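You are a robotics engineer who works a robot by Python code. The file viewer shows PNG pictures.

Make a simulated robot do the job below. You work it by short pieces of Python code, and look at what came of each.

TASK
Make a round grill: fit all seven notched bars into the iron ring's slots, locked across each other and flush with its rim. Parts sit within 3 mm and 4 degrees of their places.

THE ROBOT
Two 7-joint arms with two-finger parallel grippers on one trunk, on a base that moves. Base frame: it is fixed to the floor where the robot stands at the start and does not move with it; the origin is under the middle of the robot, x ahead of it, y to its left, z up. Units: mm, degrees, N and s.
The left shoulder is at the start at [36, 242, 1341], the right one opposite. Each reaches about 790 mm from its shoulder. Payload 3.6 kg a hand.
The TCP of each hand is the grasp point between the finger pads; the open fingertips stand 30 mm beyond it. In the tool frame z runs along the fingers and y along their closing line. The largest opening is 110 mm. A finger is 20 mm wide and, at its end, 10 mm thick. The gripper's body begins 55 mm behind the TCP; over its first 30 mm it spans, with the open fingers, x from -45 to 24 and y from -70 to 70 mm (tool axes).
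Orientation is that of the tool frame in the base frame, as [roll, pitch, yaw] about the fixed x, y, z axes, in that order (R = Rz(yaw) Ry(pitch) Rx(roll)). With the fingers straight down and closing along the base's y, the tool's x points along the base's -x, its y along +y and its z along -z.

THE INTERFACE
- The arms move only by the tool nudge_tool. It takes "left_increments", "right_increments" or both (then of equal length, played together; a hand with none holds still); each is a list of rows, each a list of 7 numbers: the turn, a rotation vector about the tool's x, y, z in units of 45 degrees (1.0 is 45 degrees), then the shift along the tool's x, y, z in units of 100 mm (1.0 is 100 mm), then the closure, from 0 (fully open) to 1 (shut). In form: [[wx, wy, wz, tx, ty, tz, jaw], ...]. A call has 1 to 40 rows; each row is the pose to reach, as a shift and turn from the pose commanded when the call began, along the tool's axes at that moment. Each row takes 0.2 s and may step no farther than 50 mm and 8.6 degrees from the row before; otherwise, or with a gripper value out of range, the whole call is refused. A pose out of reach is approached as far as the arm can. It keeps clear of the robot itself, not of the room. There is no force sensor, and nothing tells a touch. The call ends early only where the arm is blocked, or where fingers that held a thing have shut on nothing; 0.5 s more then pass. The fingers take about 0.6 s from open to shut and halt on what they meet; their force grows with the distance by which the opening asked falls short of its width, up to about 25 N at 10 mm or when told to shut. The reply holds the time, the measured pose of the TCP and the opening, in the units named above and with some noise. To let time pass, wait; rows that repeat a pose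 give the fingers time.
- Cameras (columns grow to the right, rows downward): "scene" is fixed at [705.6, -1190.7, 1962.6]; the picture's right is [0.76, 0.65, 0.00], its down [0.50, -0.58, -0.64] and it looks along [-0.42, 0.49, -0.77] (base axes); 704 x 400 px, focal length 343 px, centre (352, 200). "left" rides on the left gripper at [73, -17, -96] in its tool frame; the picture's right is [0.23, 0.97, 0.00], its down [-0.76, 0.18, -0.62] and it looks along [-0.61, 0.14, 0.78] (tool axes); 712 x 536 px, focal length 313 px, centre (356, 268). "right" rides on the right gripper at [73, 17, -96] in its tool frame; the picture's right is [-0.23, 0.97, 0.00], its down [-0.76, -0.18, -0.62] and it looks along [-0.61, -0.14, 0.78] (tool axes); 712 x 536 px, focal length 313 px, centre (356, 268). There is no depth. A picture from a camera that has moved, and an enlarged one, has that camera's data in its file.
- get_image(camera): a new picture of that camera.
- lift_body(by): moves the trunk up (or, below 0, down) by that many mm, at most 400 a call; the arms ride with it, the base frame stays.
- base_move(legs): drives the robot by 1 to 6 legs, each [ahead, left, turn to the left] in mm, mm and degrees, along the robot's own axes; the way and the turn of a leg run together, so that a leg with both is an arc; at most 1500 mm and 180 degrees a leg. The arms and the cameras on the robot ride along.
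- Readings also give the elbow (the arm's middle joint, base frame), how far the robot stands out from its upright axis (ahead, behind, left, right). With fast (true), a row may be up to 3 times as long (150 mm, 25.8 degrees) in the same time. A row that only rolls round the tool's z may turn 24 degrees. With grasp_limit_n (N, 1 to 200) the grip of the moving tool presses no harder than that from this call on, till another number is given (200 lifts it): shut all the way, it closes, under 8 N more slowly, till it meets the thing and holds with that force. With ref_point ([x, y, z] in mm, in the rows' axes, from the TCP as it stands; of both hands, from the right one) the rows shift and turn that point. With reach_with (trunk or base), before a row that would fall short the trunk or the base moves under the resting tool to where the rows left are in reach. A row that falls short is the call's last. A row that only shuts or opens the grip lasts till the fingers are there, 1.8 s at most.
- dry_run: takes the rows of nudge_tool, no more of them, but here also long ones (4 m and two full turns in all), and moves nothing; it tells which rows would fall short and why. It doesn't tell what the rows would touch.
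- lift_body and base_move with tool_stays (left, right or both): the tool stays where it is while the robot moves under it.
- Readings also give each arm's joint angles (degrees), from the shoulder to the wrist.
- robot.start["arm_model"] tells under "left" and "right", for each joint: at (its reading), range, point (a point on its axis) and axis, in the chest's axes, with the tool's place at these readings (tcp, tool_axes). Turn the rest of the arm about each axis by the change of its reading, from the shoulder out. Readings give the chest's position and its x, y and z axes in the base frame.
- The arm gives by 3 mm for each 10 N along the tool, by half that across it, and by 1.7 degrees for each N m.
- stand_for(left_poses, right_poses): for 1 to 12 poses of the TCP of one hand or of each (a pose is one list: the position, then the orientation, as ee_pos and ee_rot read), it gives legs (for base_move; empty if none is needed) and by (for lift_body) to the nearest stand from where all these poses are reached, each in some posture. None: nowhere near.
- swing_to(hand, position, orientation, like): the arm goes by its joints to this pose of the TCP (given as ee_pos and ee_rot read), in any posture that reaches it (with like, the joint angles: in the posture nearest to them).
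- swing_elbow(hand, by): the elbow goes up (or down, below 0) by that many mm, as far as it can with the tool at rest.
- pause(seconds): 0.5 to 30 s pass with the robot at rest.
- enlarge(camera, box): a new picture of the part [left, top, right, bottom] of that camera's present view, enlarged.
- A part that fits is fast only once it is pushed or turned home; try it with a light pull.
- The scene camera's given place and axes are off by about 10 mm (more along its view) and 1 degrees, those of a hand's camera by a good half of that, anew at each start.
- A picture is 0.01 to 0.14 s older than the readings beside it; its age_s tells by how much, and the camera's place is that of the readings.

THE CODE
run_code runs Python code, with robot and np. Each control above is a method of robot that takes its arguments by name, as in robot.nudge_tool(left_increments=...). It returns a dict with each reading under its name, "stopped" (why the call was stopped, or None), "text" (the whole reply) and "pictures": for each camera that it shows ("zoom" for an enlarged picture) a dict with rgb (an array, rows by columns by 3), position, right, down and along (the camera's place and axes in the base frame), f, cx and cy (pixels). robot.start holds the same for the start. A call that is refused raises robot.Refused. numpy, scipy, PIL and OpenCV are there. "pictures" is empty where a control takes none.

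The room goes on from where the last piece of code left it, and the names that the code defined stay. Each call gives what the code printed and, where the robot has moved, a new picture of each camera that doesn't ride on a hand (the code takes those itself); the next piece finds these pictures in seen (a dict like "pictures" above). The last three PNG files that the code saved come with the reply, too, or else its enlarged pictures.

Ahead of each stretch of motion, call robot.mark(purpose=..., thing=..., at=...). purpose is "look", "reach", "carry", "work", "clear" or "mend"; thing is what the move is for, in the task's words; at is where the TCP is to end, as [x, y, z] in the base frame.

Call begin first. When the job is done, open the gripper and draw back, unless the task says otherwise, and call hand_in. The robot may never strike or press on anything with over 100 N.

Request:
begin()

```text
The code runs in /workdir/runs/start0.
clock: 0.0
left_ee_pos: [348.1, -9.7, 1178.0]
left_ee_rot: [-179.9, -0.1, -180.0]
left_opening: 110.0
left_joint angles: [101.6, 11.8, -94.2, 107.4, 129.8, -102.8, 127.0]
left_elbow: [342.9, 278.5, 1387.5]
right_ee_pos: [219.3, -662.3, 1158.8]
right_ee_rot: [180.0, -0.1, -180.0]
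right_opening: 109.9
right_joint angles: [76.2, 24.4, 79.2, 92.1, 52.8, 137.4, 15.2]
right_elbow: [300.6, -394.9, 1268.5]
trunk travel left (down, up): [-455.0, 308.0]
robot x, y, heading: [-1.0, 3.0, 0.2]
stands out: [417.0, 285.0, 331.0, 733.0]
chest position: [16.6, 0.3, 1341.9]
chest axes: [[0.999, 0.0, -0.0449], [0.0, 1.0, 0.0002], [0.0449, -0.0002, 0.999]]
at 0 s; pictures: scene
```

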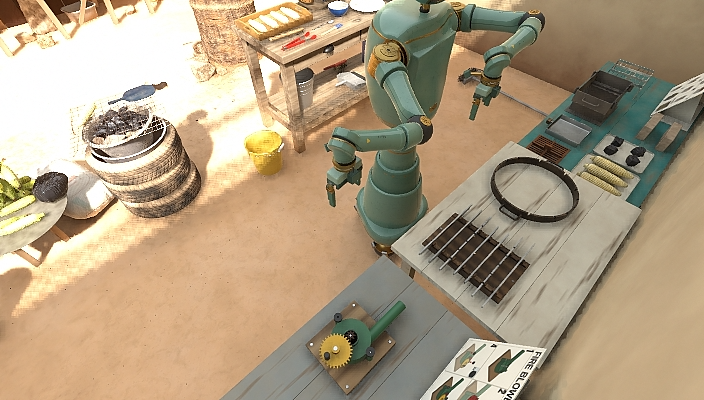

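```python
from PIL import Image
print(robot.start.keys())
print(robot.start['arm_model'])
def save(p,name):
    Image.fromarray(p['rgb']).save(name)
z1=robot.enlarge(camera='scene',box=[410,200,545,315])['pictures']['zoom']; save(z1,'z1.png')
z2=robot.enlarge(camera='scene',box=[475,140,595,235])['pictures']['zoom']; save(z2,'z2.png')
print({k:v for k,v in z1.items() if k!='rgb'}, z1['rgb'].shape)
l=robot.get_image(camera='left')['pictures']['left']; save(l,'l0.png')
print({k:v for k,v in l.items() if k!='rgb'})
```

```text
dict_keys(['stopped', 'text', 'clock', 'left_ee_pos', 'left_ee_rot', 'left_opening', 'left_joint angles', 'left_elbow', 'right_ee_pos', 'right_ee_rot', 'right_opening', 'right_joint angles', 'right_elbow', 'trunk travel left (down, up)', 'robot x, y, heading', 'stands out', 'chest position', 'chest axes', 'pictures', 'arm_model'])
{'left': {'at': [101.56, 11.84, -94.23, 107.42, 129.8, -102.79, 127.03], 'range': [[-66.0, 170.0], [-23.0, 147.0], [-147.0, 147.0], [2.0, 144.0], [-164.0, 164.0], [-164.0, 164.0], [-172.0, 172.0]], 'point': [[19.4, 174.0, 0.2], [19.4, 242.0, 0.2], [109.2, 261.2, 18.6], [324.9, 277.6, 60.6], [345.9, 183.3, 57.6], [329.9, -11.1, 40.4], [332.4, -11.1, -14.6]], 'axis': [[0.0, -1.0, 0.0002], [-0.2008, 0.0002, 0.9796], [-0.9588, -0.2053, -0.1965], [0.1854, 0.0719, -0.98], [0.0817, 0.9927, 0.0883], [-0.7134, 0.5208, 0.4689], [-0.0448, -0.0003, 0.999]], 'slides': [False, False, False, False, False, False, False], 'tcp': [338.4, -11.1, -149.5], 'tool_axes': [[-0.999, -0.0007, -0.0448], [-0.0007, 1.0, 0.0003], [0.0448, 0.0003, -0.999]]}, 'right': {'at': [76.21, 24.41, 79.24, 92.06, 52.84, 137.44, 15.18], 'range': [[-66.0, 170.0], [-23.0, 147.0], [-147.0, 147.0], [2.0, 144.0], [-164.0, 164.0], [-164.0, 164.0], [-172.0, 172.0]], 'point':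 [[19.4, -173.4, 0.3], [19.4, -241.4, 0.3], [102.2, -280.1, -20.0], [285.2, -396.4, -59.2], [275.4, -490.4, -38.9], [200.7, -662.6, 17.1], [203.2, -662.6, -37.8]], 'axis': [[0.0, -1.0, 0.0002], [-0.2379, -0.0002, -0.9713], [0.8845, -0.4133, -0.2166], [-0.3087, -0.1702, -0.9358], [-0.3815, -0.8791, 0.2857], [0.2491, -0.836, -0.489], [0.045, -0.0005, -0.999]], 'slides': [False, False, False, False, False, False, False], 'tcp': [209.3, -662.7, -172.7], 'tool_axes': [[-0.999, -0.0001, -0.045], [-0.0001, 1.0, -0.0005], [0.045, -0.0005, -0.999]]}}
{'position': array([  705.6, -1190.7,  1962.6]), 'right': array([0.7615, 0.6481, 0.    ]), 'down': array([ 0.4962, -0.583 , -0.6434]), 'along': array([-0.417 ,  0.49  , -0.7655]), 'f': 1191.7, 'cx': -84.5, 'cy': 0.0, 'age_s': 0.048} (400, 704, 3)
{'position': array([ 276.4,  -28.7, 1272.8]), 'right': array([-0.227 ,  0.9739,  0.0017]), 'down': array([0.7612, 0.1763, 0.6241]), 'along': array([ 0.6075,  0.1429, -0.7814]), 'f': 313.1, 'cx': 356.0, 'cy': 268.0, 'age_s': 0.054}
at 0 s; pictures: z1.png, z2.png, l0.png
```

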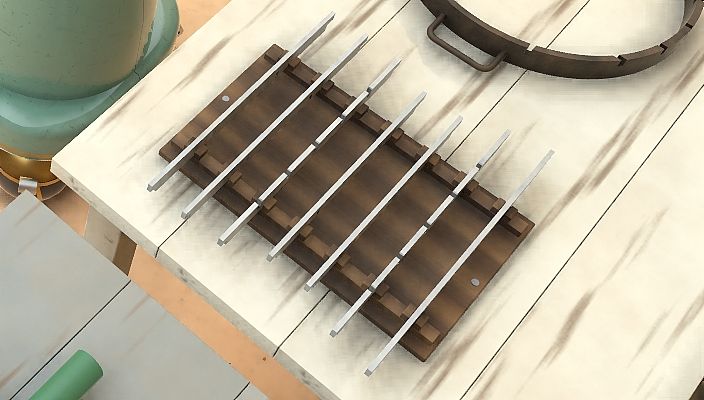

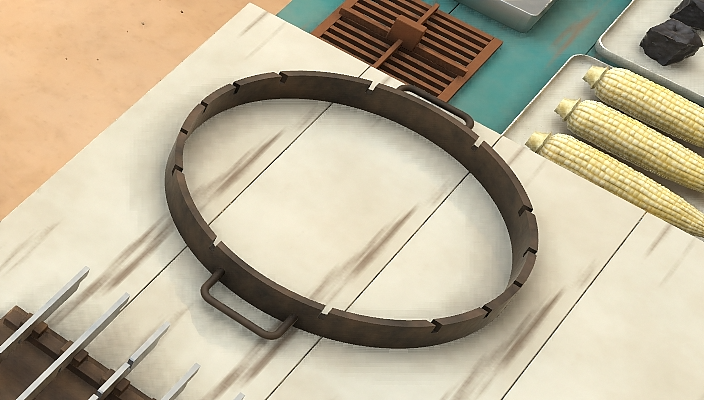

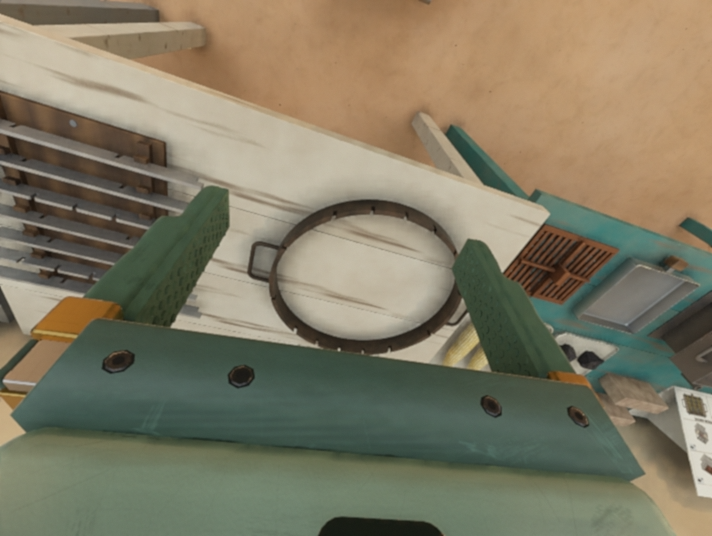

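```python
def zoom(cam,box,name=None):
    z=robot.enlarge(camera=cam,box=box)['pictures']['zoom']
    if name: save(z,name)
    return z
r0=robot.get_image(camera='right')['pictures']['right']; save(r0,'r0.png')
print({k:v for k,v in r0.items() if k!='rgb'})
lz1=zoom('left',[235,180,485,368],'lz1.png')
lz2=zoom('left',[0,80,300,330],'lz2.png')
print({k:v for k,v in lz1.items() if k!='rgb'})
```

```text
{'position': array([ 144. , -647.3, 1254.6]), 'right': array([0.2268, 0.974 , 0.0012]), 'down': array([ 0.7625, -0.1784,  0.6219]), 'along': array([ 0.6059, -0.1401, -0.7831]), 'f': 313.1, 'cx': 356.0, 'cy': 268.0, 'age_s': 0.038}
{'position': array([ 276.4,  -28.7, 1272.8]), 'right': array([-0.227 ,  0.9739,  0.0017]), 'down': array([0.7612, 0.1763, 0.6241]), 'along': array([ 0.6075,  0.1429, -0.7814]), 'f': 891.7, 'cx': 344.6, 'cy': 250.9, 'age_s': 0.054}
at 0 s; pictures: r0.png, lz1.png, lz2.png
```

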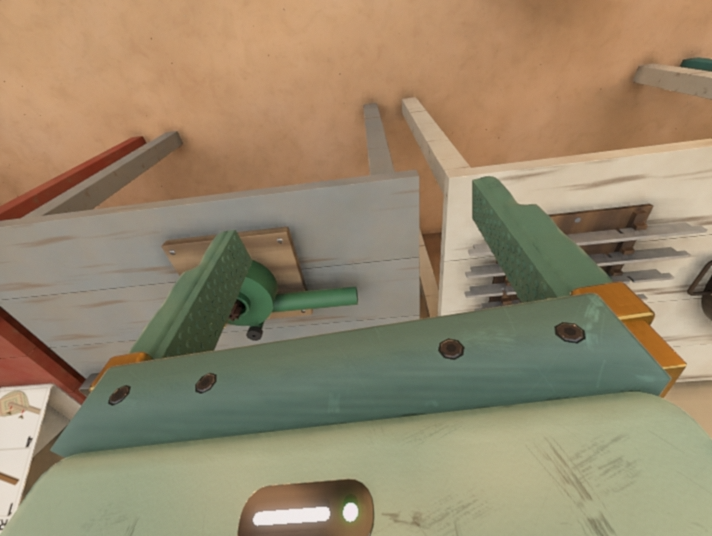

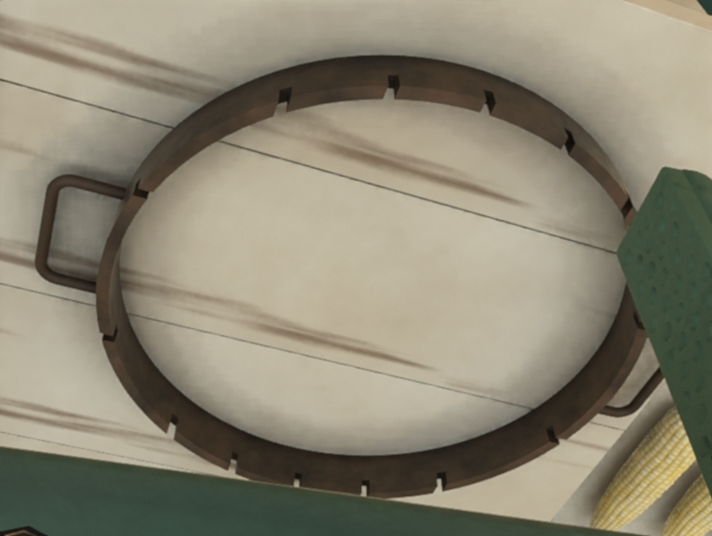

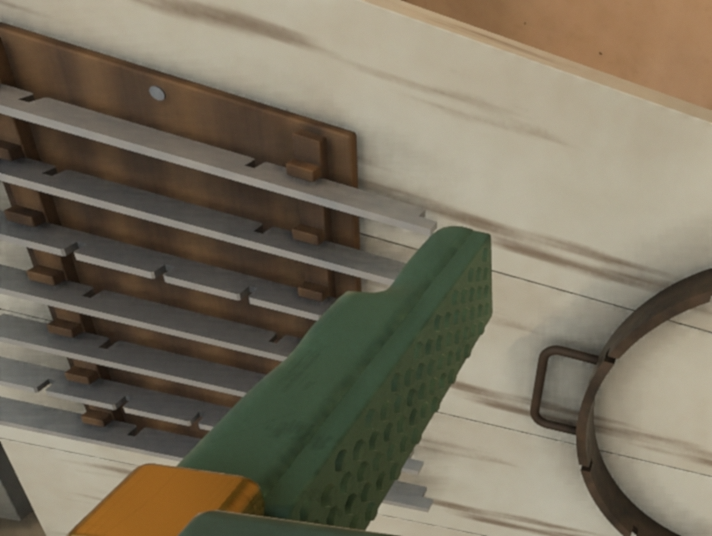

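```python
a=zoom('scene',[412,205,500,255],'a.png')
b=zoom('scene',[450,235,538,310],'b.png')
c=zoom('scene',[630,60,704,160],'c.png')
for z in (a,b,c): print({k:v for k,v in z.items() if k in('f','cx','cy')})
```

```text
{'f': 2741.0, 'cx': -480.0, 'cy': -40.0}
{'f': 1827.3, 'cx': -405.3, 'cy': -186.7}
{'f': 1370.5, 'cx': -704.0, 'cy': 560.0}
at 0 s; pictures: a.png, b.png, c.png
```

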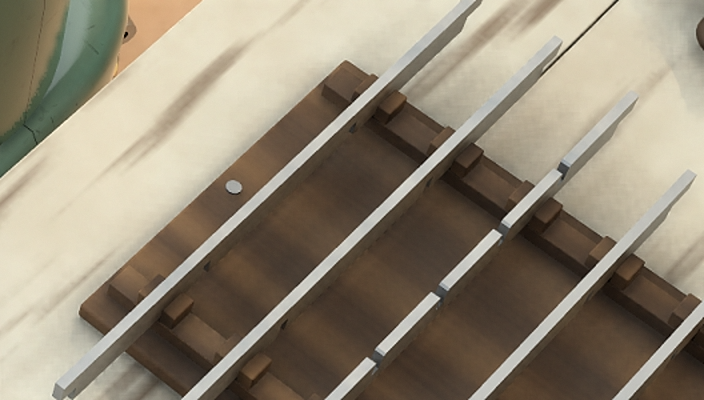

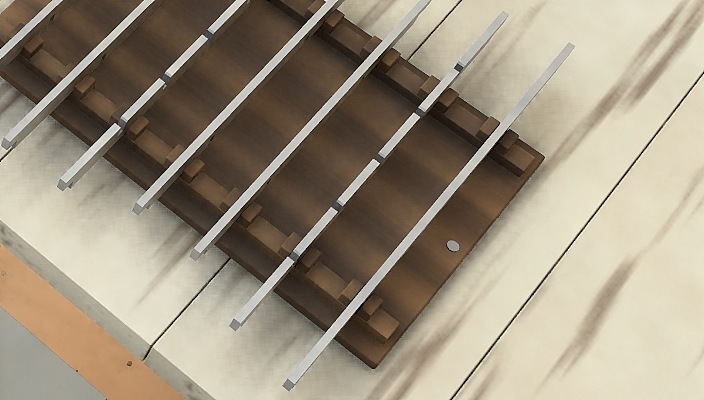

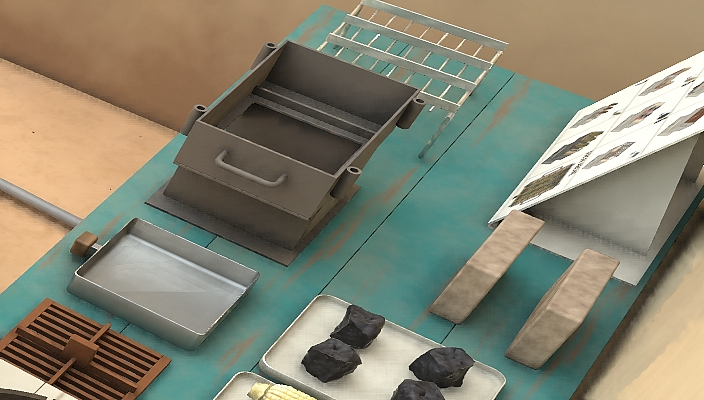

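```python
import cv2, pickle
from scipy.spatial.transform import Rotation as Rot
from scipy.optimize import least_squares
def ray(p,u,v):
    d=np.array(p['along'])+np.array(p['right'])*(u-p['cx'])/p['f']+np.array(p['down'])*(v-p['cy'])/p['f']
    return np.array(p['position'],float), d/np.linalg.norm(d)
def proj(p,X):
    X=np.atleast_2d(X)-p['position']
    z=X@p['along']
    return np.c_[p['cx']+p['f']*(X@p['right'])/z, p['cy']+p['f']*(X@p['down'])/z]
def onz(p,u,v,z):
    o,d=ray(p,u,v); return o+d*(z-o[2])/d[2]
def tri(obs):
    A=np.zeros((3,3));b=np.zeros(3);rs=[]
    for p,u,v in obs:
        o,d=ray(p,u,v);M=np.eye(3)-np.outer(d,d);A+=M;b+=M@o;rs.append((o,M))
    X=np.linalg.solve(A,b)
    return X,[float(np.linalg.norm(M@(X-o))) for o,M in rs]
def mosaic(cam,box,s=6):
    W,H=(704,400) if cam=='scene' else (712,536)
    f0=None
    x0,y0,x1,y1=box
    out=np.zeros((int((y1-y0)*s),int((x1-x0)*s),3),np.uint8)
    tw,th=int(W/s),int(H/s)
    for ty in range(y0,y1,th-4):
        for tx in range(x0,x1,tw-4):
            bx=min(tx,W-tw);by=min(ty,H-th)
            z=robot.enlarge(camera=cam,box=[bx,by,bx+tw,by+th])['pictures']['zoom']
            f0=342.6 if cam=='scene' else 313.1
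            F=f0*s;CX=(W/2-x0)*s;CY=(H/2-y0)*s
            k=F/z['f']
            # pixel-centre convention: coordinate = index+0.5
            M=np.array([[k,0,CX-k*z['cx']+0.5*k-0.5],[0,k,CY-k*z['cy']+0.5*k-0.5]])
            w=cv2.warpAffine(z['rgb'],M,(out.shape[1],out.shape[0]),flags=cv2.INTER_CUBIC,borderMode=cv2.BORDER_REPLICATE)
            m=cv2.warpAffine(np.ones(z['rgb'].shape[:2],np.uint8),M,(out.shape[1],out.shape[0]),flags=cv2.INTER_NEAREST)>0
            out[m]=w[m]
    p={k:z[k] for k in('position','right','down','along')}
    p.update(rgb=out,f=F,cx=CX,cy=CY)
    return p
import time
t=time.time()
Srack=mosaic('scene',[410,205,540,315],8); save(Srack,'a.png')
Sring=mosaic('scene',[480,150,590,230],8); save(Sring,'b.png')
Lring=mosaic('left',[240,190,480,365],5); save(Lring,'c.png')
print(time.time()-t)
r=robot.get_image(camera='left'); print(r['text'])
```

```text
5.851556062698364
taken
at 0 s; pictures: a.png, b.png, c.png
```

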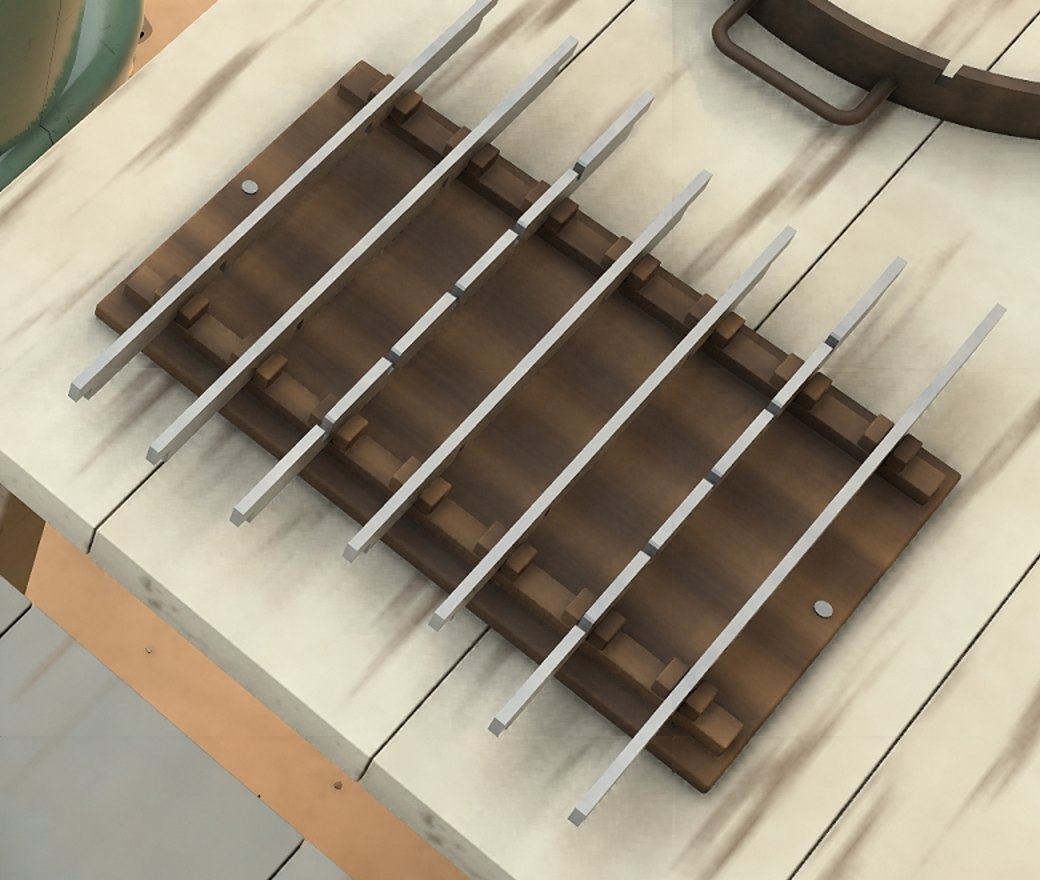

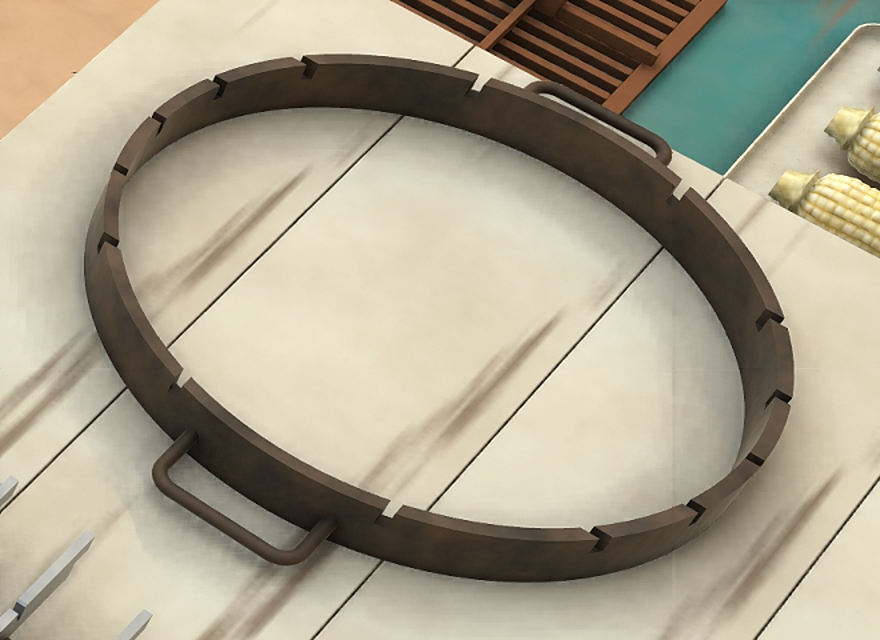

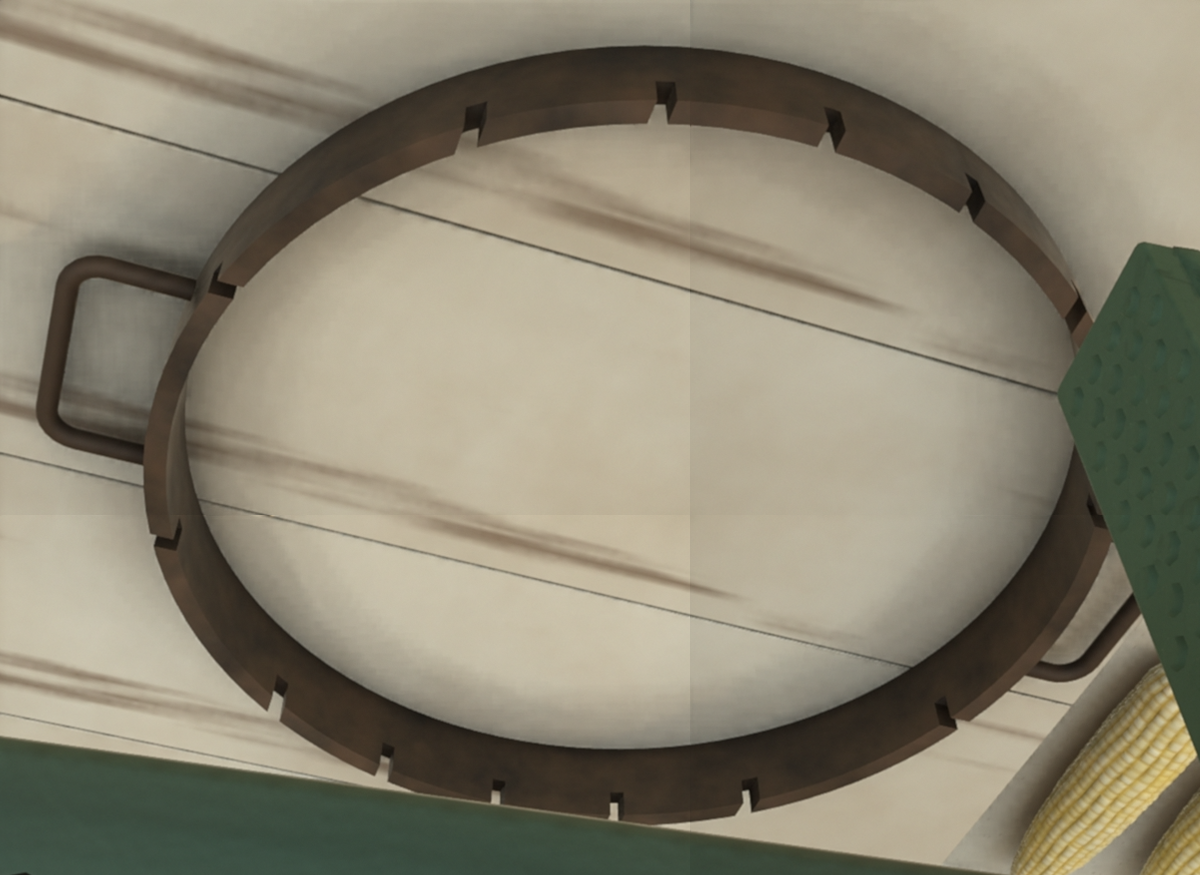

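```python
sS=[(107,240),(121,168),(158,120),(219,80),(310,60),(482,77),(686,185),(773,320),(782,398),(757,458),(696,510),(597,534),(395,508),(184,377)]
sL=[(470,138),(660,112),(828,138),(972,203),(1075,322),(1100,520),(950,725),(748,805),(616,815),(497,802),(383,775),(275,712),(166,542),(222,290)]
P=[]
for s,l in zip(sS,sL):
    X,e=tri([(Sring,*s),(Lring,*l)]);P.append(X);print(X.round(1),np.round(e,1))
P=np.array(P);print(P.mean(0))
zr=P[:,2].mean()
print(np.array([onz(Lring,*l,zr) for l in sL]).round(1))
print(np.array([onz(Sring,*l,zr) for l in sS]).round(1))
bS=[((75,386),(492,-3)),((153,449),(573,39)),((236,510),(648,93)),((350,547),(706,172)),((436,615),(791,229)),((496,722),(901,259)),((576,811),(1000,307))]
for a,b in bS:
    A=onz(Srack,*a,zr);B=onz(Srack,*b,zr);print(A.round(1),B.round(1),((A+B)/2).round(1),np.linalg.norm(A-B).round(1),np.degrees(np.arctan2(*(B-A)[[1,0]])).round(2))
Lrack=mosaic('left',[0,80,230,330],4); save(Lrack,'a.png')
Rrack=mosaic('right',[450,190,712,320],4); save(Rrack,'b.png')
```

```text
[506.6  -6.5 871.3] [2.3 2.3]
[487.   46.3 872.9] [4.3 4.3]
[485.6  97.2 870.9] [4.8 4.8]
[497.7 147.7 871.7] [6.3 6.3]
[531.3 196.7 872.2] [6.2 6.2]
[612.4 244.6 871.3] [8.1 8.1]
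[732.1 235.2 869.2] [7.5 7.5]
[802.9 170.9 865.3] [5.3 5.3]
[824.1 118.2 864.3] [5.7 5.7]
[826.8  66.8 865. ] [6.3 6.3]
[815.5  15.1 865.4] [3.9 3.9]
[782.9 -33.4 866.9] [3.4 3.4]
[698.9 -82.  866. ] [3.7 3.7]
[580.2 -71.7 869.3] [3.6 3.6]
[656.00669916  81.8016299  868.69445416]
[[505.9  -7.6 868.7]
 [485.1  44.4 868.7]
 [482.2  94.5 868.7]
 [493.6 144.  868.7]
 [527.8 193.  868.7]
 [606.4 237.9 868.7]
 [723.8 227.7 868.7]
 [791.5 164.3 868.7]
 [810.6 112.1 868.7]
 [813.2  61.4 868.7]
 [806.   12.3 868.7]
 [776.3 -35.2 868.7]
 [691.8 -83.3 868.7]
 [576.8 -73.5 868.7]]
[[507.6  -1.3 868.7]
 [488.9  55.6 868.7]
 [487.9 105.3 868.7]
 [500.3 159.3 868.7]
 [533.4 209.6 868.7]
 [615.1 260.3 868.7]
 [734.9 247.5 868.7]
 [804.9 174.5 868.7]
 [826.3 121.2 868.7]
 [829.6  71.3 868.7]
 [817.3  16.6 868.7]
 [784.7 -31.1 868.7]
 [701.2 -80.6 868.7]
 [582.5 -67.4 868.7]]
[ 465.3 -524.8  868.7] [ 501.2 -190.   868.7] [ 483.2 -357.4  868.7] 336.7 83.89
[ 510.4 -529.8  868.7] [ 545.7 -188.4  868.7] [ 528.1 -359.1  868.7] 343.2 84.1
[ 555.3 -532.2  868.7] [ 590.3 -195.7  868.7] [ 572.8 -364.   868.7] 338.3 84.05
[ 603.2 -515.4  868.7] [ 633.8 -222.5  868.7] [ 618.5 -369.   868.7] 294.5 84.04
[ 648.  -520.2  868.7] [ 679.7 -227.6  868.7] [ 663.9 -373.9  868.7] 294.2 83.82
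[ 691.3 -547.9  868.7] [ 727.  -210.   868.7] [ 709.2 -379.   868.7] 339.8 83.97
[ 735.1 -561.8  868.7] [ 773.5 -206.   868.7] [ 754.3 -383.9  868.7] 357.9 83.84
at 0 s; pictures: a.png, b.png
```

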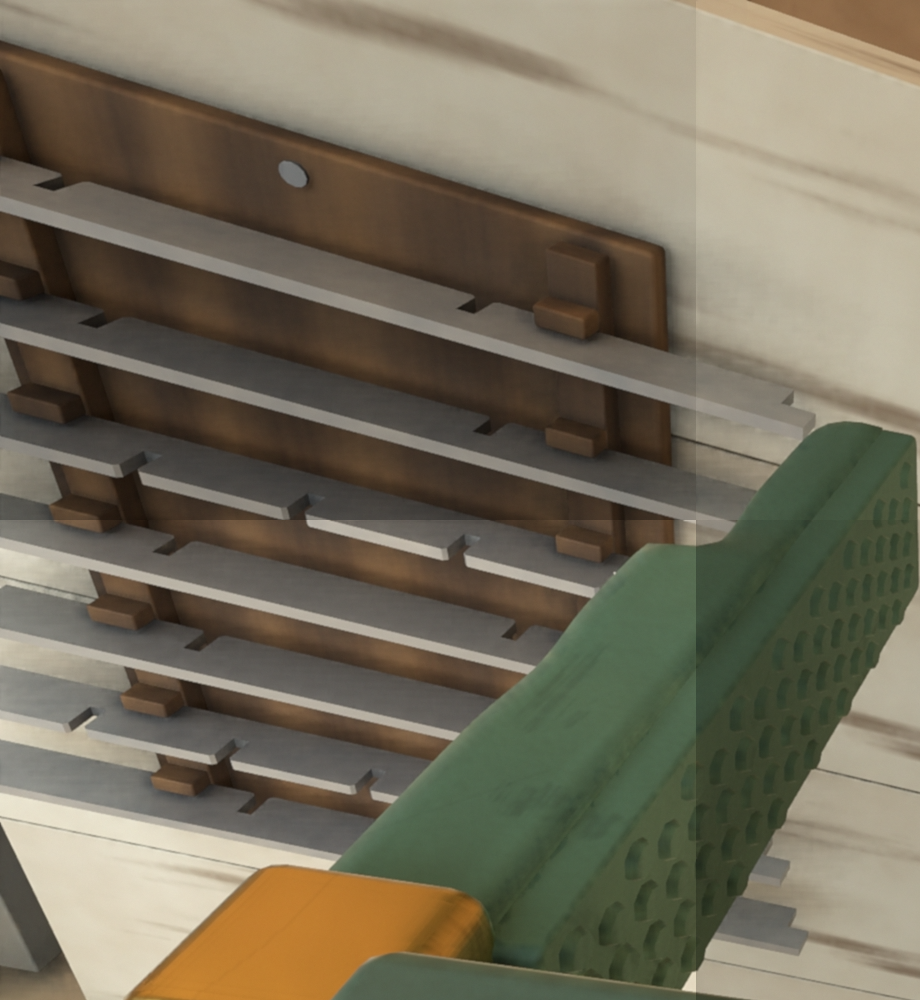

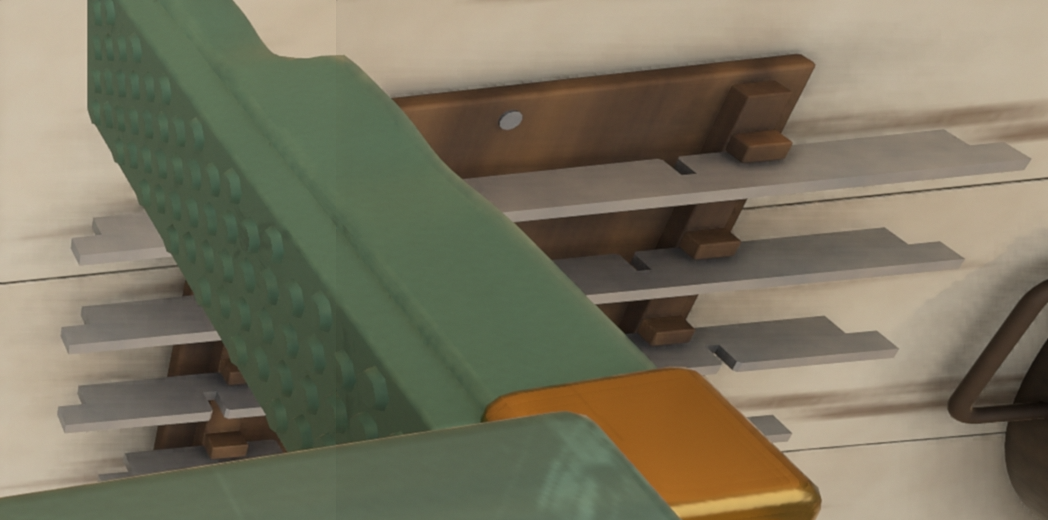

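```python
S0=robot.start['pictures']['scene']
print('table corner',tri([(S0,391.5,246.5),(r0,449,177)]))
print('table corner2',tri([(S0,511,141),(l,550,212)]))
print('screw',tri([(Srack,250,187),(Lrack,292,174),(Rrack,511,121)]), tri([(Lrack,292,174),(Rrack,511,121)]))
print('bar0 end',tri([(Lrack,809,428),(Rrack,1025,165)]))
print('bar1 end',tri([(Srack,573,39),(Rrack,958,263)]))
print('bar0 end-',tri([(Srack,75,386),(Rrack,76,257)]))
for yaw in (84,-96):
  for yaw2 in (-6,174):
    poses=[[478,-360,885,180,0,yaw],[748,-387,885,180,0,yaw],[708,72,885,180,0,yaw],[592,82,885,180,0,yaw],[660,178,885,180,0,yaw2],[640,-22,885,180,0,yaw2],[748,-387,965,180,0,yaw],[660,178,965,180,0,yaw2]]
    print(yaw,yaw2,robot.stand_for(right_poses=poses)['text'])
    print(' left',robot.stand_for(left_poses=poses)['text'])
z=zoom('scene',[300,0,600,290],'a.png')
```

```text
table corner (array([ 352.41672797, -548.91329749,  820.02255958]), [8.361753914403472, 8.361753914403389])
Traceback (most recent call last):
  File "code6", line 4, in <module>
    print('table corner2',tri([(S0,511,141),(l,550,212)]))
                          ~~~^^^^^^^^^^^^^^^^^^^^^^^^^^^^
  File "code4", line 17, in tri
    o,d=ray(p,u,v);M=np.eye(3)-np.outer(d,d);A+=M;b+=M@o;rs.append((o,M))
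        ~~~^^^^^^^
  File "code4", line 6, in ray
    d=np.array(p['along'])+np.array(p['right'])*(u-p['cx'])/p['f']+np.array(p['down'])*(v-p['cy'])/p['f']
               ~^^^^^^^^^
TypeError: tuple indices must be integers or slices, not str
at 0 s; pictures: none, as the robot has not moved
```

```python
l0=robot.get_image(camera='left')['pictures']['left']
print('table corner2',tri([(S0,511,141),(l0,550,212)]))
print('screw',tri([(Srack,250,187),(Lrack,292,174),(Rrack,511,121)]), tri([(Lrack,292,174),(Rrack,511,121)]))
print('bar0 end',tri([(Lrack,809,428),(Rrack,1025,165)]))
print('bar1 end',tri([(Srack,573,39),(Rrack,958,263)]))
print('bar0 end-',tri([(Srack,75,386),(Rrack,76,257)]))
for yaw in (84,-96):
  for yaw2 in (-6,174):
    poses=[[478,-360,885,180,0,yaw],[748,-387,885,180,0,yaw],[708,72,885,180,0,yaw],[592,82,885,180,0,yaw],[660,178,885,180,0,yaw2],[640,-22,885,180,0,yaw2],[748,-387,965,180,0,yaw],[660,178,965,180,0,yaw2]]
    print(yaw,yaw2,robot.stand_for(right_poses=poses)['text'])
    print(' left',robot.stand_for(left_poses=poses)['text'])
z=zoom('scene',[300,0,600,290],'a.png')
```

```text
table corner2 (array([445.52350663, 331.80160488, 834.79708693]), [8.837527299568894, 8.837527299569047])
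screw (array([ 461.84456977, -361.25989342,  835.93400078]), [8.586289586685268, 2.5879215686597874, 9.477538523223492]) (array([ 464.16986648, -366.45433488,  828.41466618]), [3.4606193879424687, 3.4606193879421756])
bar0 end (array([ 504.16898246, -195.65390855,  857.44007566]), [1.7906290051331524, 1.790629005133381])
bar1 end (array([ 546.78944183, -194.26438234,  862.30906606]), [8.731529921697, 8.731529921697053])
bar0 end- (array([ 463.2339924 , -533.57510154,  866.54353208]), [8.954678496210384, 8.954678496210263])
84 -6 legs: [[150.0, 0.0, 0.0], [0.0, 0.0, 30.0]]
by: -200.0
 left legs: [[150.0, -300.0, 0.0], [0.0, 0.0, -30.0]]
by: -200.0
84 174 legs: [[150.0, 0.0, 0.0], [0.0, 0.0, 30.0]]
by: -200.0
 left legs: [[150.0, -300.0, 0.0], [0.0, 0.0, -30.0]]
by: -200.0
-96 -6 legs: [[150.0, 0.0, 0.0], [0.0, 0.0, 30.0]]
by: -200.0
 left legs: [[150.0, -300.0, 0.0], [0.0, 0.0, -30.0]]
by: -200.0
-96 174 legs: [[150.0, 0.0, 0.0], [0.0, 0.0, 30.0]]
by: -200.0
 left legs: [[150.0, -300.0, 0.0], [0.0, 0.0, -30.0]]
by: -200.0
at 0 s; pictures: scene, a.png
```

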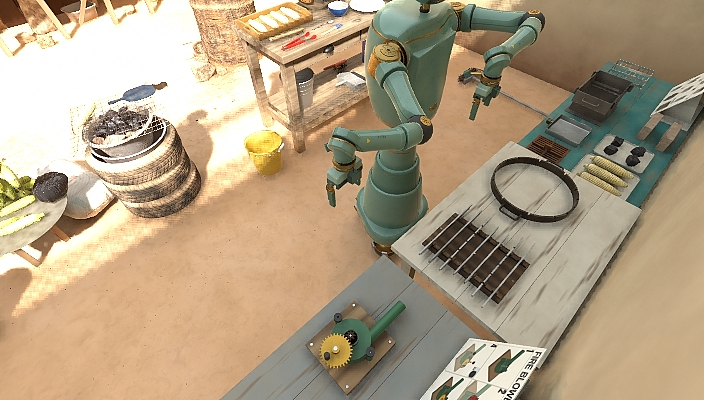

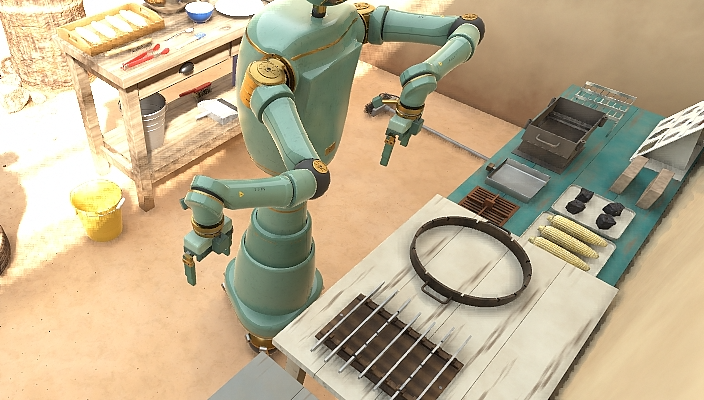

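```python
AM=robot.start['arm_model']
def fk(side,q):
    m=AM[side];R=np.eye(3);t=np.zeros(3);pts=[];axs=[]
    for i in range(7):
        a=np.array(m['axis'][i]);a=a/np.linalg.norm(a);p=np.array(m['point'][i])
        pts.append(R@p+t);axs.append(R@a)
        Ri=Rot.from_rotvec(a*np.radians(q[i]-m['at'][i])).as_matrix()
        t=t+R@(p-Ri@p);R=R@Ri
    return R@np.array(m['tcp'])+t, R@np.array(m['tool_axes']).T, np.array(pts), np.array(axs)
def RPY(r): return Rot.from_euler('xyz',r,degrees=True).as_matrix()
C0=np.array(robot.start['chest axes']).T; c0=np.array(robot.start['chest position'])
def chest(x,y,h,dz):
    Rz=RPY([0,0,h]);return Rz@c0+[x,y,dz],Rz@C0
def ikstep(side,q,p,R,ch,n=12):
    c,C=ch;p=C.T@(p-c);R=C.T@R;q=np.array(q,float);rg=np.array(AM[side]['range']);mid=rg.mean(1);hw=(rg[:,1]-rg[:,0])/2
    for i in range(n):
        pp,RR,pts,ax=fk(side,q)
        e=np.r_[(p-pp)/300,Rot.from_matrix(R@RR.T).as_rotvec()]
        J=np.vstack([np.cross(ax,pp-pts).T/300,ax.T])
        Ji=J.T@np.linalg.inv(J@J.T+1e-4*np.eye(6))
        g=-((q-mid)/hw)**5*0.05
        dq=Ji@e+(np.eye(7)-Ji@J)@g
        dq*=min(1,0.3/np.abs(dq).max())
        q=np.clip(q+np.degrees(dq),rg[:,0],rg[:,1])
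    return q,np.linalg.norm(e),np.linalg.svd(J)[1][-1],C@pts[3]+c
def follow(side,q,ch,way,verbose=True):
    c,C=ch;p,R,_,_=fk(side,q);p=C@p+c;R=C@R;out=[]
    for w in way:
        p1=np.array(w[:3],float);R1=RPY(w[3:]);rv=Rot.from_matrix(R1@R.T).as_rotvec();me=0;ms=9
        for s in np.linspace(0,1,13)[1:]:
            q,e,sv,el=ikstep(side,q,p+(p1-p)*s,Rot.from_rotvec(rv*s).as_matrix()@R,ch,6);me=max(me,e);ms=min(ms,sv)
        p,R=p1,R1;out.append((me,ms))
        if verbose: print(np.round(w),q.round(),round(me,3),round(ms,2),el.round())
    return np.array(out)
qr=AM['right']['at']
for st in [(190,40,15,-150)]:
  for yaw,yaw2 in((-96,-6),(-96,174),(84,-6),(84,174)):
    print(st,yaw,yaw2)
    follow('right',qr,chest(*st),[[570,-370,985,180,0,yaw],[478,-360,880,180,0,yaw],[748,-387,880,180,0,yaw],[708,72,885,180,0,yaw],[748,-387,950,180,0,yaw],[660,178,885,180,0,yaw2],[640,-22,885,180,0,yaw2]])
```

```text
(190, 40, 15, -150) -96 -6
[ 570 -370  985  180    0  -96] [ 95.  -9.  95. 123.  59. 102. -34.] 0.0 0.46 [ 583.  -82. 1203.]
[ 478 -360  880  180    0  -96] [ 85.  -6. 113. 134.  85.  94. -50.] 0.0 0.39 [ 584.  -99. 1136.]
[ 748 -387  880  180    0  -96] [81.  3. 98. 73. 70. 95.  5.] 0.0 0.34 [ 592. -150. 1126.]
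[708  72 885 180   0 -96] [115. -23. 147.  85.  44.  53.  76.] 0.646 0.29 [ 530.   -7. 1281.]
[ 748 -387  950  180    0  -96] [109.   9. 122.  77.  43.  73.  17.] 0.5 0.3 [ 592. -177. 1264.]
[660 178 885 180   0  -6] [125. -23. 147. 100.  53.  46.  -6.] 1.271 0.29 [ 512.  -12. 1327.]
[640 -22 885 180   0  -6] [123. -23. 147. 113.  67.  43. -42.] 1.231 0.25 [ 515.  -11. 1321.]
(190, 40, 15, -150) -96 174
[ 570 -370  985  180    0  -96] [ 95.  -9.  95. 123.  59. 102. -34.] 0.0 0.46 [ 583.  -82. 1203.]
[ 478 -360  880  180    0  -96] [ 85.  -6. 113. 134.  85.  94. -50.] 0.0 0.39 [ 584.  -99. 1136.]
[ 748 -387  880  180    0  -96] [81.  3. 98. 73. 70. 95.  5.] 0.0 0.34 [ 592. -150. 1126.]
[708  72 885 180   0 -96] [115. -23. 147.  85.  44.  53.  76.] 0.646 0.29 [ 530.   -7. 1281.]
[ 748 -387  950  180    0  -96] [109.   9. 122.  77.  43.  73.  17.] 0.5 0.3 [ 592. -177. 1264.]
[660 178 885 180   0 174] [122. -23. 147.  98.  55.  49. 172.] 1.209 0.29 [ 518.  -11. 1315.]
[640 -22 885 180   0 174] [123. -23. 147. 113.  67.  44. 138.] 1.19 0.25 [ 516.  -11. 1319.]
(190, 40, 15, -150) 84 -6
[ 570 -370  985  180    0   84] [ 74.  -8.  79. 123.  50. 136. 129.] 0.0 0.47 [ 571.  -91. 1097.]
[ 478 -360  880  180    0   84] [ 67. -11. 101. 134.  79. 119. 127.] 0.0 0.36 [ 547.  -79. 1050.]
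[ 748 -387  880  180    0   84] [ 65.   4.  75.  73.  82. 119. 172.] 0.132 0.35 [ 568. -161. 1055.]
[708  72 885 180   0  84] [ 44. -15.  -5.  72.  87. 164. 172.] 0.89 0.12 [478. -45. 984.]
[ 748 -387  950  180    0   84] [ 62.   8.  60.  77.  71. 146. 164.] 0.726 0.17 [ 567. -180. 1050.]
[660 178 885 180   0  -6] [ 82. -23.  83. 144. -13. 164. 172.] 1.707 0.3 [ 546.  -15. 1137.]
[640 -22 885 180   0  -6] [ 73. -23.  75. 128. -15. 164. 172.] 1.743 0.31 [ 535.  -17. 1096.]
(190, 40, 15, -150) 84 174
[ 570 -370  985  180    0   84] [ 74.  -8.  79. 123.  50. 136. 129.] 0.0 0.47 [ 571.  -91. 1097.]
[ 478 -360  880  180    0   84] [ 67. -11. 101. 134.  79. 119. 127.] 0.0 0.36 [ 547.  -79. 1050.]
[ 748 -387  880  180    0   84] [ 65.   4.  75.  73.  82. 119. 172.] 0.132 0.35 [ 568. -161. 1055.]
[708  72 885 180   0  84] [ 44. -15.  -5.  72.  87. 164. 172.] 0.89 0.12 [478. -45. 984.]
[ 748 -387  950  180    0   84] [ 62.   8.  60.  77.  71. 146. 164.] 0.726 0.17 [ 567. -180. 1050.]
[660 178 885 180   0 174] [ 42. -23. -14.  67. 111. 146. 165.] 0.282 0.15 [450.  -7. 990.]
[640 -22 885 180   0 174] [ 28. -23.  17. 108.  60. 164.  98.] 0.366 0.13 [401. -35. 940.]
at 0 s; pictures: none, as the robot has not moved
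```

```python
Sb=mosaic('scene',[320,0,520,300],3)
def draw(p,lines,name,col=(255,0,0),img=None):
    im=(p['rgb'] if img is None else img).copy()
    for L in lines:
        uv=proj(p,np.array(L,float))-0.5
        cv2.polylines(im,[np.round(uv*16).astype(np.int32)],False,col,1,cv2.LINE_AA,4)
    if name: Image.fromarray(im).save(name)
    return im
th=np.linspace(0,2*np.pi,100)
def circ(x,y,z,r): return np.c_[x+r*np.cos(th),y+r*np.sin(th),z+0*th]
draw(Sb,[circ(0,0,z,150) for z in(200,400,600,800,1000,1200)]+[circ(0,0,0,285)],'a.png')
def best(side,pose,ch,seeds):
    b=None
    for s in seeds:
        q,e,sv,el=ikstep(side,s,np.array(pose[:3],float),RPY(pose[3:]),ch,30)
        rg=np.array(AM[side]['range']);mg=np.minimum(q-rg[:,0],rg[:,1]-q)
        sc=(e<0.005,mg.min())
        if b is None or sc>b[0]: b=(sc,q,e,sv,el)
    return b
res=[]
yaw,yaw2=-96,-6
way=[[478,-360,880,180,0,yaw],[748,-387,880,180,0,yaw],[708,72,885,180,0,yaw],[592,82,885,180,0,yaw],[660,178,885,180,0,yaw2],[660,178,940,180,0,yaw2]]
for x in (150,200):
 for y in (0,80,160):
  for h in (20,30,40,50):
   for dz in (-50,-120,-200):
    ch=chest(x,y,h,dz);o=[best('right',w,ch,[[80,0,80,80,60,110,20]]) for w in way]
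    if all(b[0][0] for b in o): res.append((round(min(b[0][1] for b in o),1),round(min(b[3] for b in o),2),x,y,h,dz))
res.sort(reverse=True);print(*res,sep='\n')
```

```text
at 0 s; pictures: a.png
```

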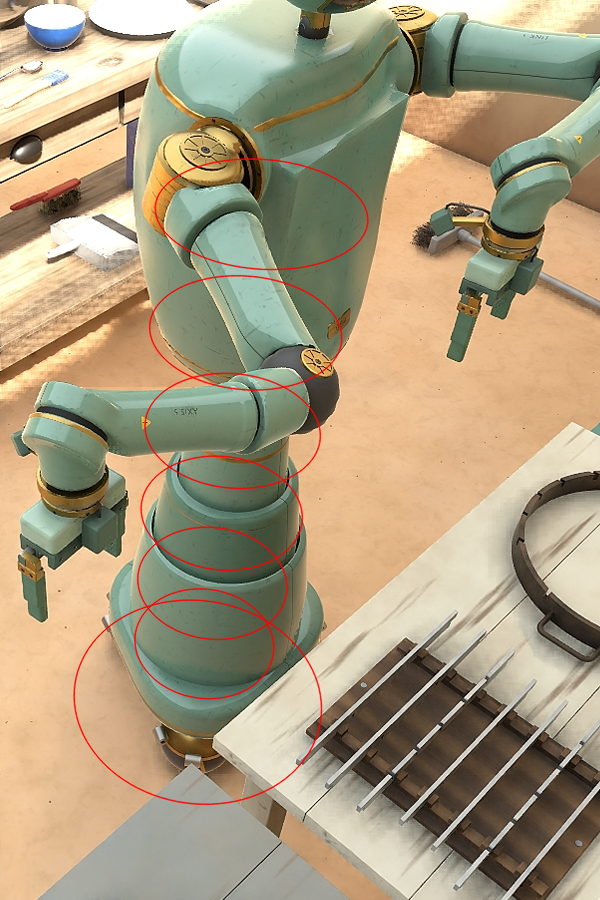

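```python
def ikopt(side,pose,ch,seed,w=0.02):
    c,C=ch;p=C.T@(np.array(pose[:3])-c);R=C.T@RPY(pose[3:]);rg=np.array(AM[side]['range']);mid=rg.mean(1);hw=(rg[:,1]-rg[:,0])/2
    def f(q):
        pp,RR,_,_=fk(side,q)
        return np.r_[(p-pp),np.degrees(Rot.from_matrix(R@RR.T).as_rotvec())*3,w*np.maximum(0,30-np.minimum(q-rg[:,0],rg[:,1]-q))]
    s=least_squares(f,np.clip(seed,rg[:,0]+1,rg[:,1]-1),bounds=(rg[:,0],rg[:,1]),max_nfev=60)
    q=s.x;return q,np.linalg.norm(s.fun[:6]),np.minimum(q-rg[:,0],rg[:,1]-q).min(),C@fk(side,q)[2][3]+c
for st in [(150,0,30,-200),(190,80,30,-200),(190,60,45,-200)]:
  print(st)
  for w in way:
    for seed in ([80,0,80,80,60,110,20],[50,0,20,60,110,130,20]):
      q,e,m,el=ikopt('right',w,chest(*st),seed);print(w,q.round(),round(e,1),round(m),el.round())
```

```text
(150, 0, 30, -200)
[478, -360, 880, 180, 0, -96] [ 83.   7. 105. 141.  72. 108. -58.] 0.0 3 [ 595.  -96. 1085.]
[478, -360, 880, 180, 0, -96] [ 71.   4. 100. 141.  65. 127. -64.] 0.0 3 [ 573.  -91. 1021.]
[748, -387, 880, 180, 0, -96] [ 76.  14.  87.  82.  69. 115.  -7.] 0.0 37 [ 599. -139. 1058.]
[748, -387, 880, 180, 0, -96] [ 64.  16.  76.  82.  72. 134. -13.] 0.0 30 [ 583. -158. 1007.]
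[708, 72, 885, 180, 0, -96] [115. -23. 147.  77.  35.  67.  77.] 17.3 0 [ 491.   42. 1231.]
[708, 72, 885, 180, 0, -96] [ 49. -23.  25.  83.  68. 163.  30.] 0.0 0 [447.  21. 961.]
[592, 82, 885, 180, 0, -96] [116. -23. 147.  88.  41.  82.  58.] 92.5 0 [ 489.   41. 1236.]
[592, 82, 885, 180, 0, -96] [ 22. -23.  -2. 112.  77. 164.  42.] 44.7 0 [347. -23. 881.]
[660, 178, 885, 180, 0, -6] [100. -23. 147.  37.  12.  95.   7.] 50.4 0 [ 503.   49. 1156.]
[660, 178, 885, 180, 0, -6] [ 56.   3. -34.  73. 146. 155.   5.] 0.0 9 [532. -61. 973.]
[660, 178, 940, 180, 0, -6] [106. -23. 147.  37.   9. 104.   3.] 53.4 0 [ 500.   48. 1187.]
[660, 178, 940, 180, 0, -6] [ 65.   8. -42.  74. 153. 163.   6.] 0.0 1 [ 560.  -68. 1014.]
(190, 80, 30, -200)
[478, -360, 880, 180, 0, -96] [ 66.  23. 105. 133.  63. 130. -78.] 0.0 11 [ 627. -119. 1012.]
[478, -360, 880, 180, 0, -96] [ 65.  23. 105. 133.  62. 132. -79.] 0.0 11 [ 625. -119. 1006.]
[748, -387, 880, 180, 0, -96] [ 82.  25.  96.  80.  66. 105. -13.] 0.0 48 [ 651. -115. 1089.]
[748, -387, 880, 180, 0, -96] [ 62.  26.  81.  80.  73. 134. -23.] 0.0 30 [ 624. -133. 1007.]
[708, 72, 885, 180, 0, -96] [122. -23. 147. 101.  49.  58.  57.] 16.8 0 [ 519.  116. 1266.]
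[708, 72, 885, 180, 0, -96] [ 37. -23.  25. 105.  65. 164.  16.] 26.5 0 [449.  79. 916.]
[592, 82, 885, 180, 0, -96] [125. -23. 147. 121.  62.  70.  29.] 78.1 0 [ 514.  112. 1279.]
[592, 82, 885, 180, 0, -96] [  7. -23.  -2. 133.  73. 164.  31.] 55.3 0 [327.  22. 858.]
[660, 178, 885, 180, 0, -6] [113. -23. 147.  77.  34.  84. -21.] 78.8 0 [ 533.  124. 1222.]
[660, 178, 885, 180, 0, -6] [ 50.  22. -43.  99. 157. 163.  12.] 0.0 1 [593. -77. 956.]
[660, 178, 940, 180, 0, -6] [121. -23. 147.  79.  29.  91. -23.] 81.5 0 [ 522.  117. 1258.]
[660, 178, 940, 180, 0, -6] [ 58.  25. -46. 102. 164. 164.  17.] 11.0 0 [615. -81. 992.]
(190, 60, 45, -200)
[478, -360, 880, 180, 0, -96] [ 68.  50. 117. 132.  67. 117. -83.] 0.0 12 [ 679. -152. 1052.]
[478, -360, 880, 180, 0, -96] [ 62.  48. 119. 132.  66. 123. -85.] 0.0 12 [ 673. -149. 1033.]
[748, -387, 880, 180, 0, -96] [ 74.  42. 100.  87.  67. 111. -24.] 0.0 47 [ 691. -103. 1070.]
[748, -387, 880, 180, 0, -96] [ 56.  40.  96.  87.  70. 134. -32.] 0.0 30 [ 667. -117. 1006.]
[708, 72, 885, 180, 0, -96] [122. -20. 138. 117.  62.  54.  47.] 0.0 3 [ 517.  169. 1270.]
[708, 72, 885, 180, 0, -96] [ 46. -23.  48. 115.  51. 164.   1.] 17.3 0 [467. 140. 939.]
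[592, 82, 885, 180, 0, -96] [129. -23. 147. 135.  75.  55.  32.] 32.9 0 [ 487.  168. 1296.]
[592, 82, 885, 180, 0, -96] [  3. -23.   9. 143.  72. 164.  32.] 57.9 0 [325.  21. 853.]
[660, 178, 885, 180, 0, -6] [123. -23. 147. 106.  52.  61. -25.] 34.4 0 [ 497.  178. 1271.]
[660, 178, 885, 180, 0, -6] [ 28. -23.  16. 115.  69. 164. -55.] 39.9 0 [410. 101. 890.]
[660, 178, 940, 180, 0, -6] [132. -23. 147. 108.  43.  66. -22.] 35.7 0 [ 482.  162. 1308.]
[660, 178, 940, 180, 0, -6] [ 30. -23.  13. 119.  65. 164. -56.] 66.3 0 [417. 110. 898.]
at 0 s; pictures: none, as the robot has not moved
```

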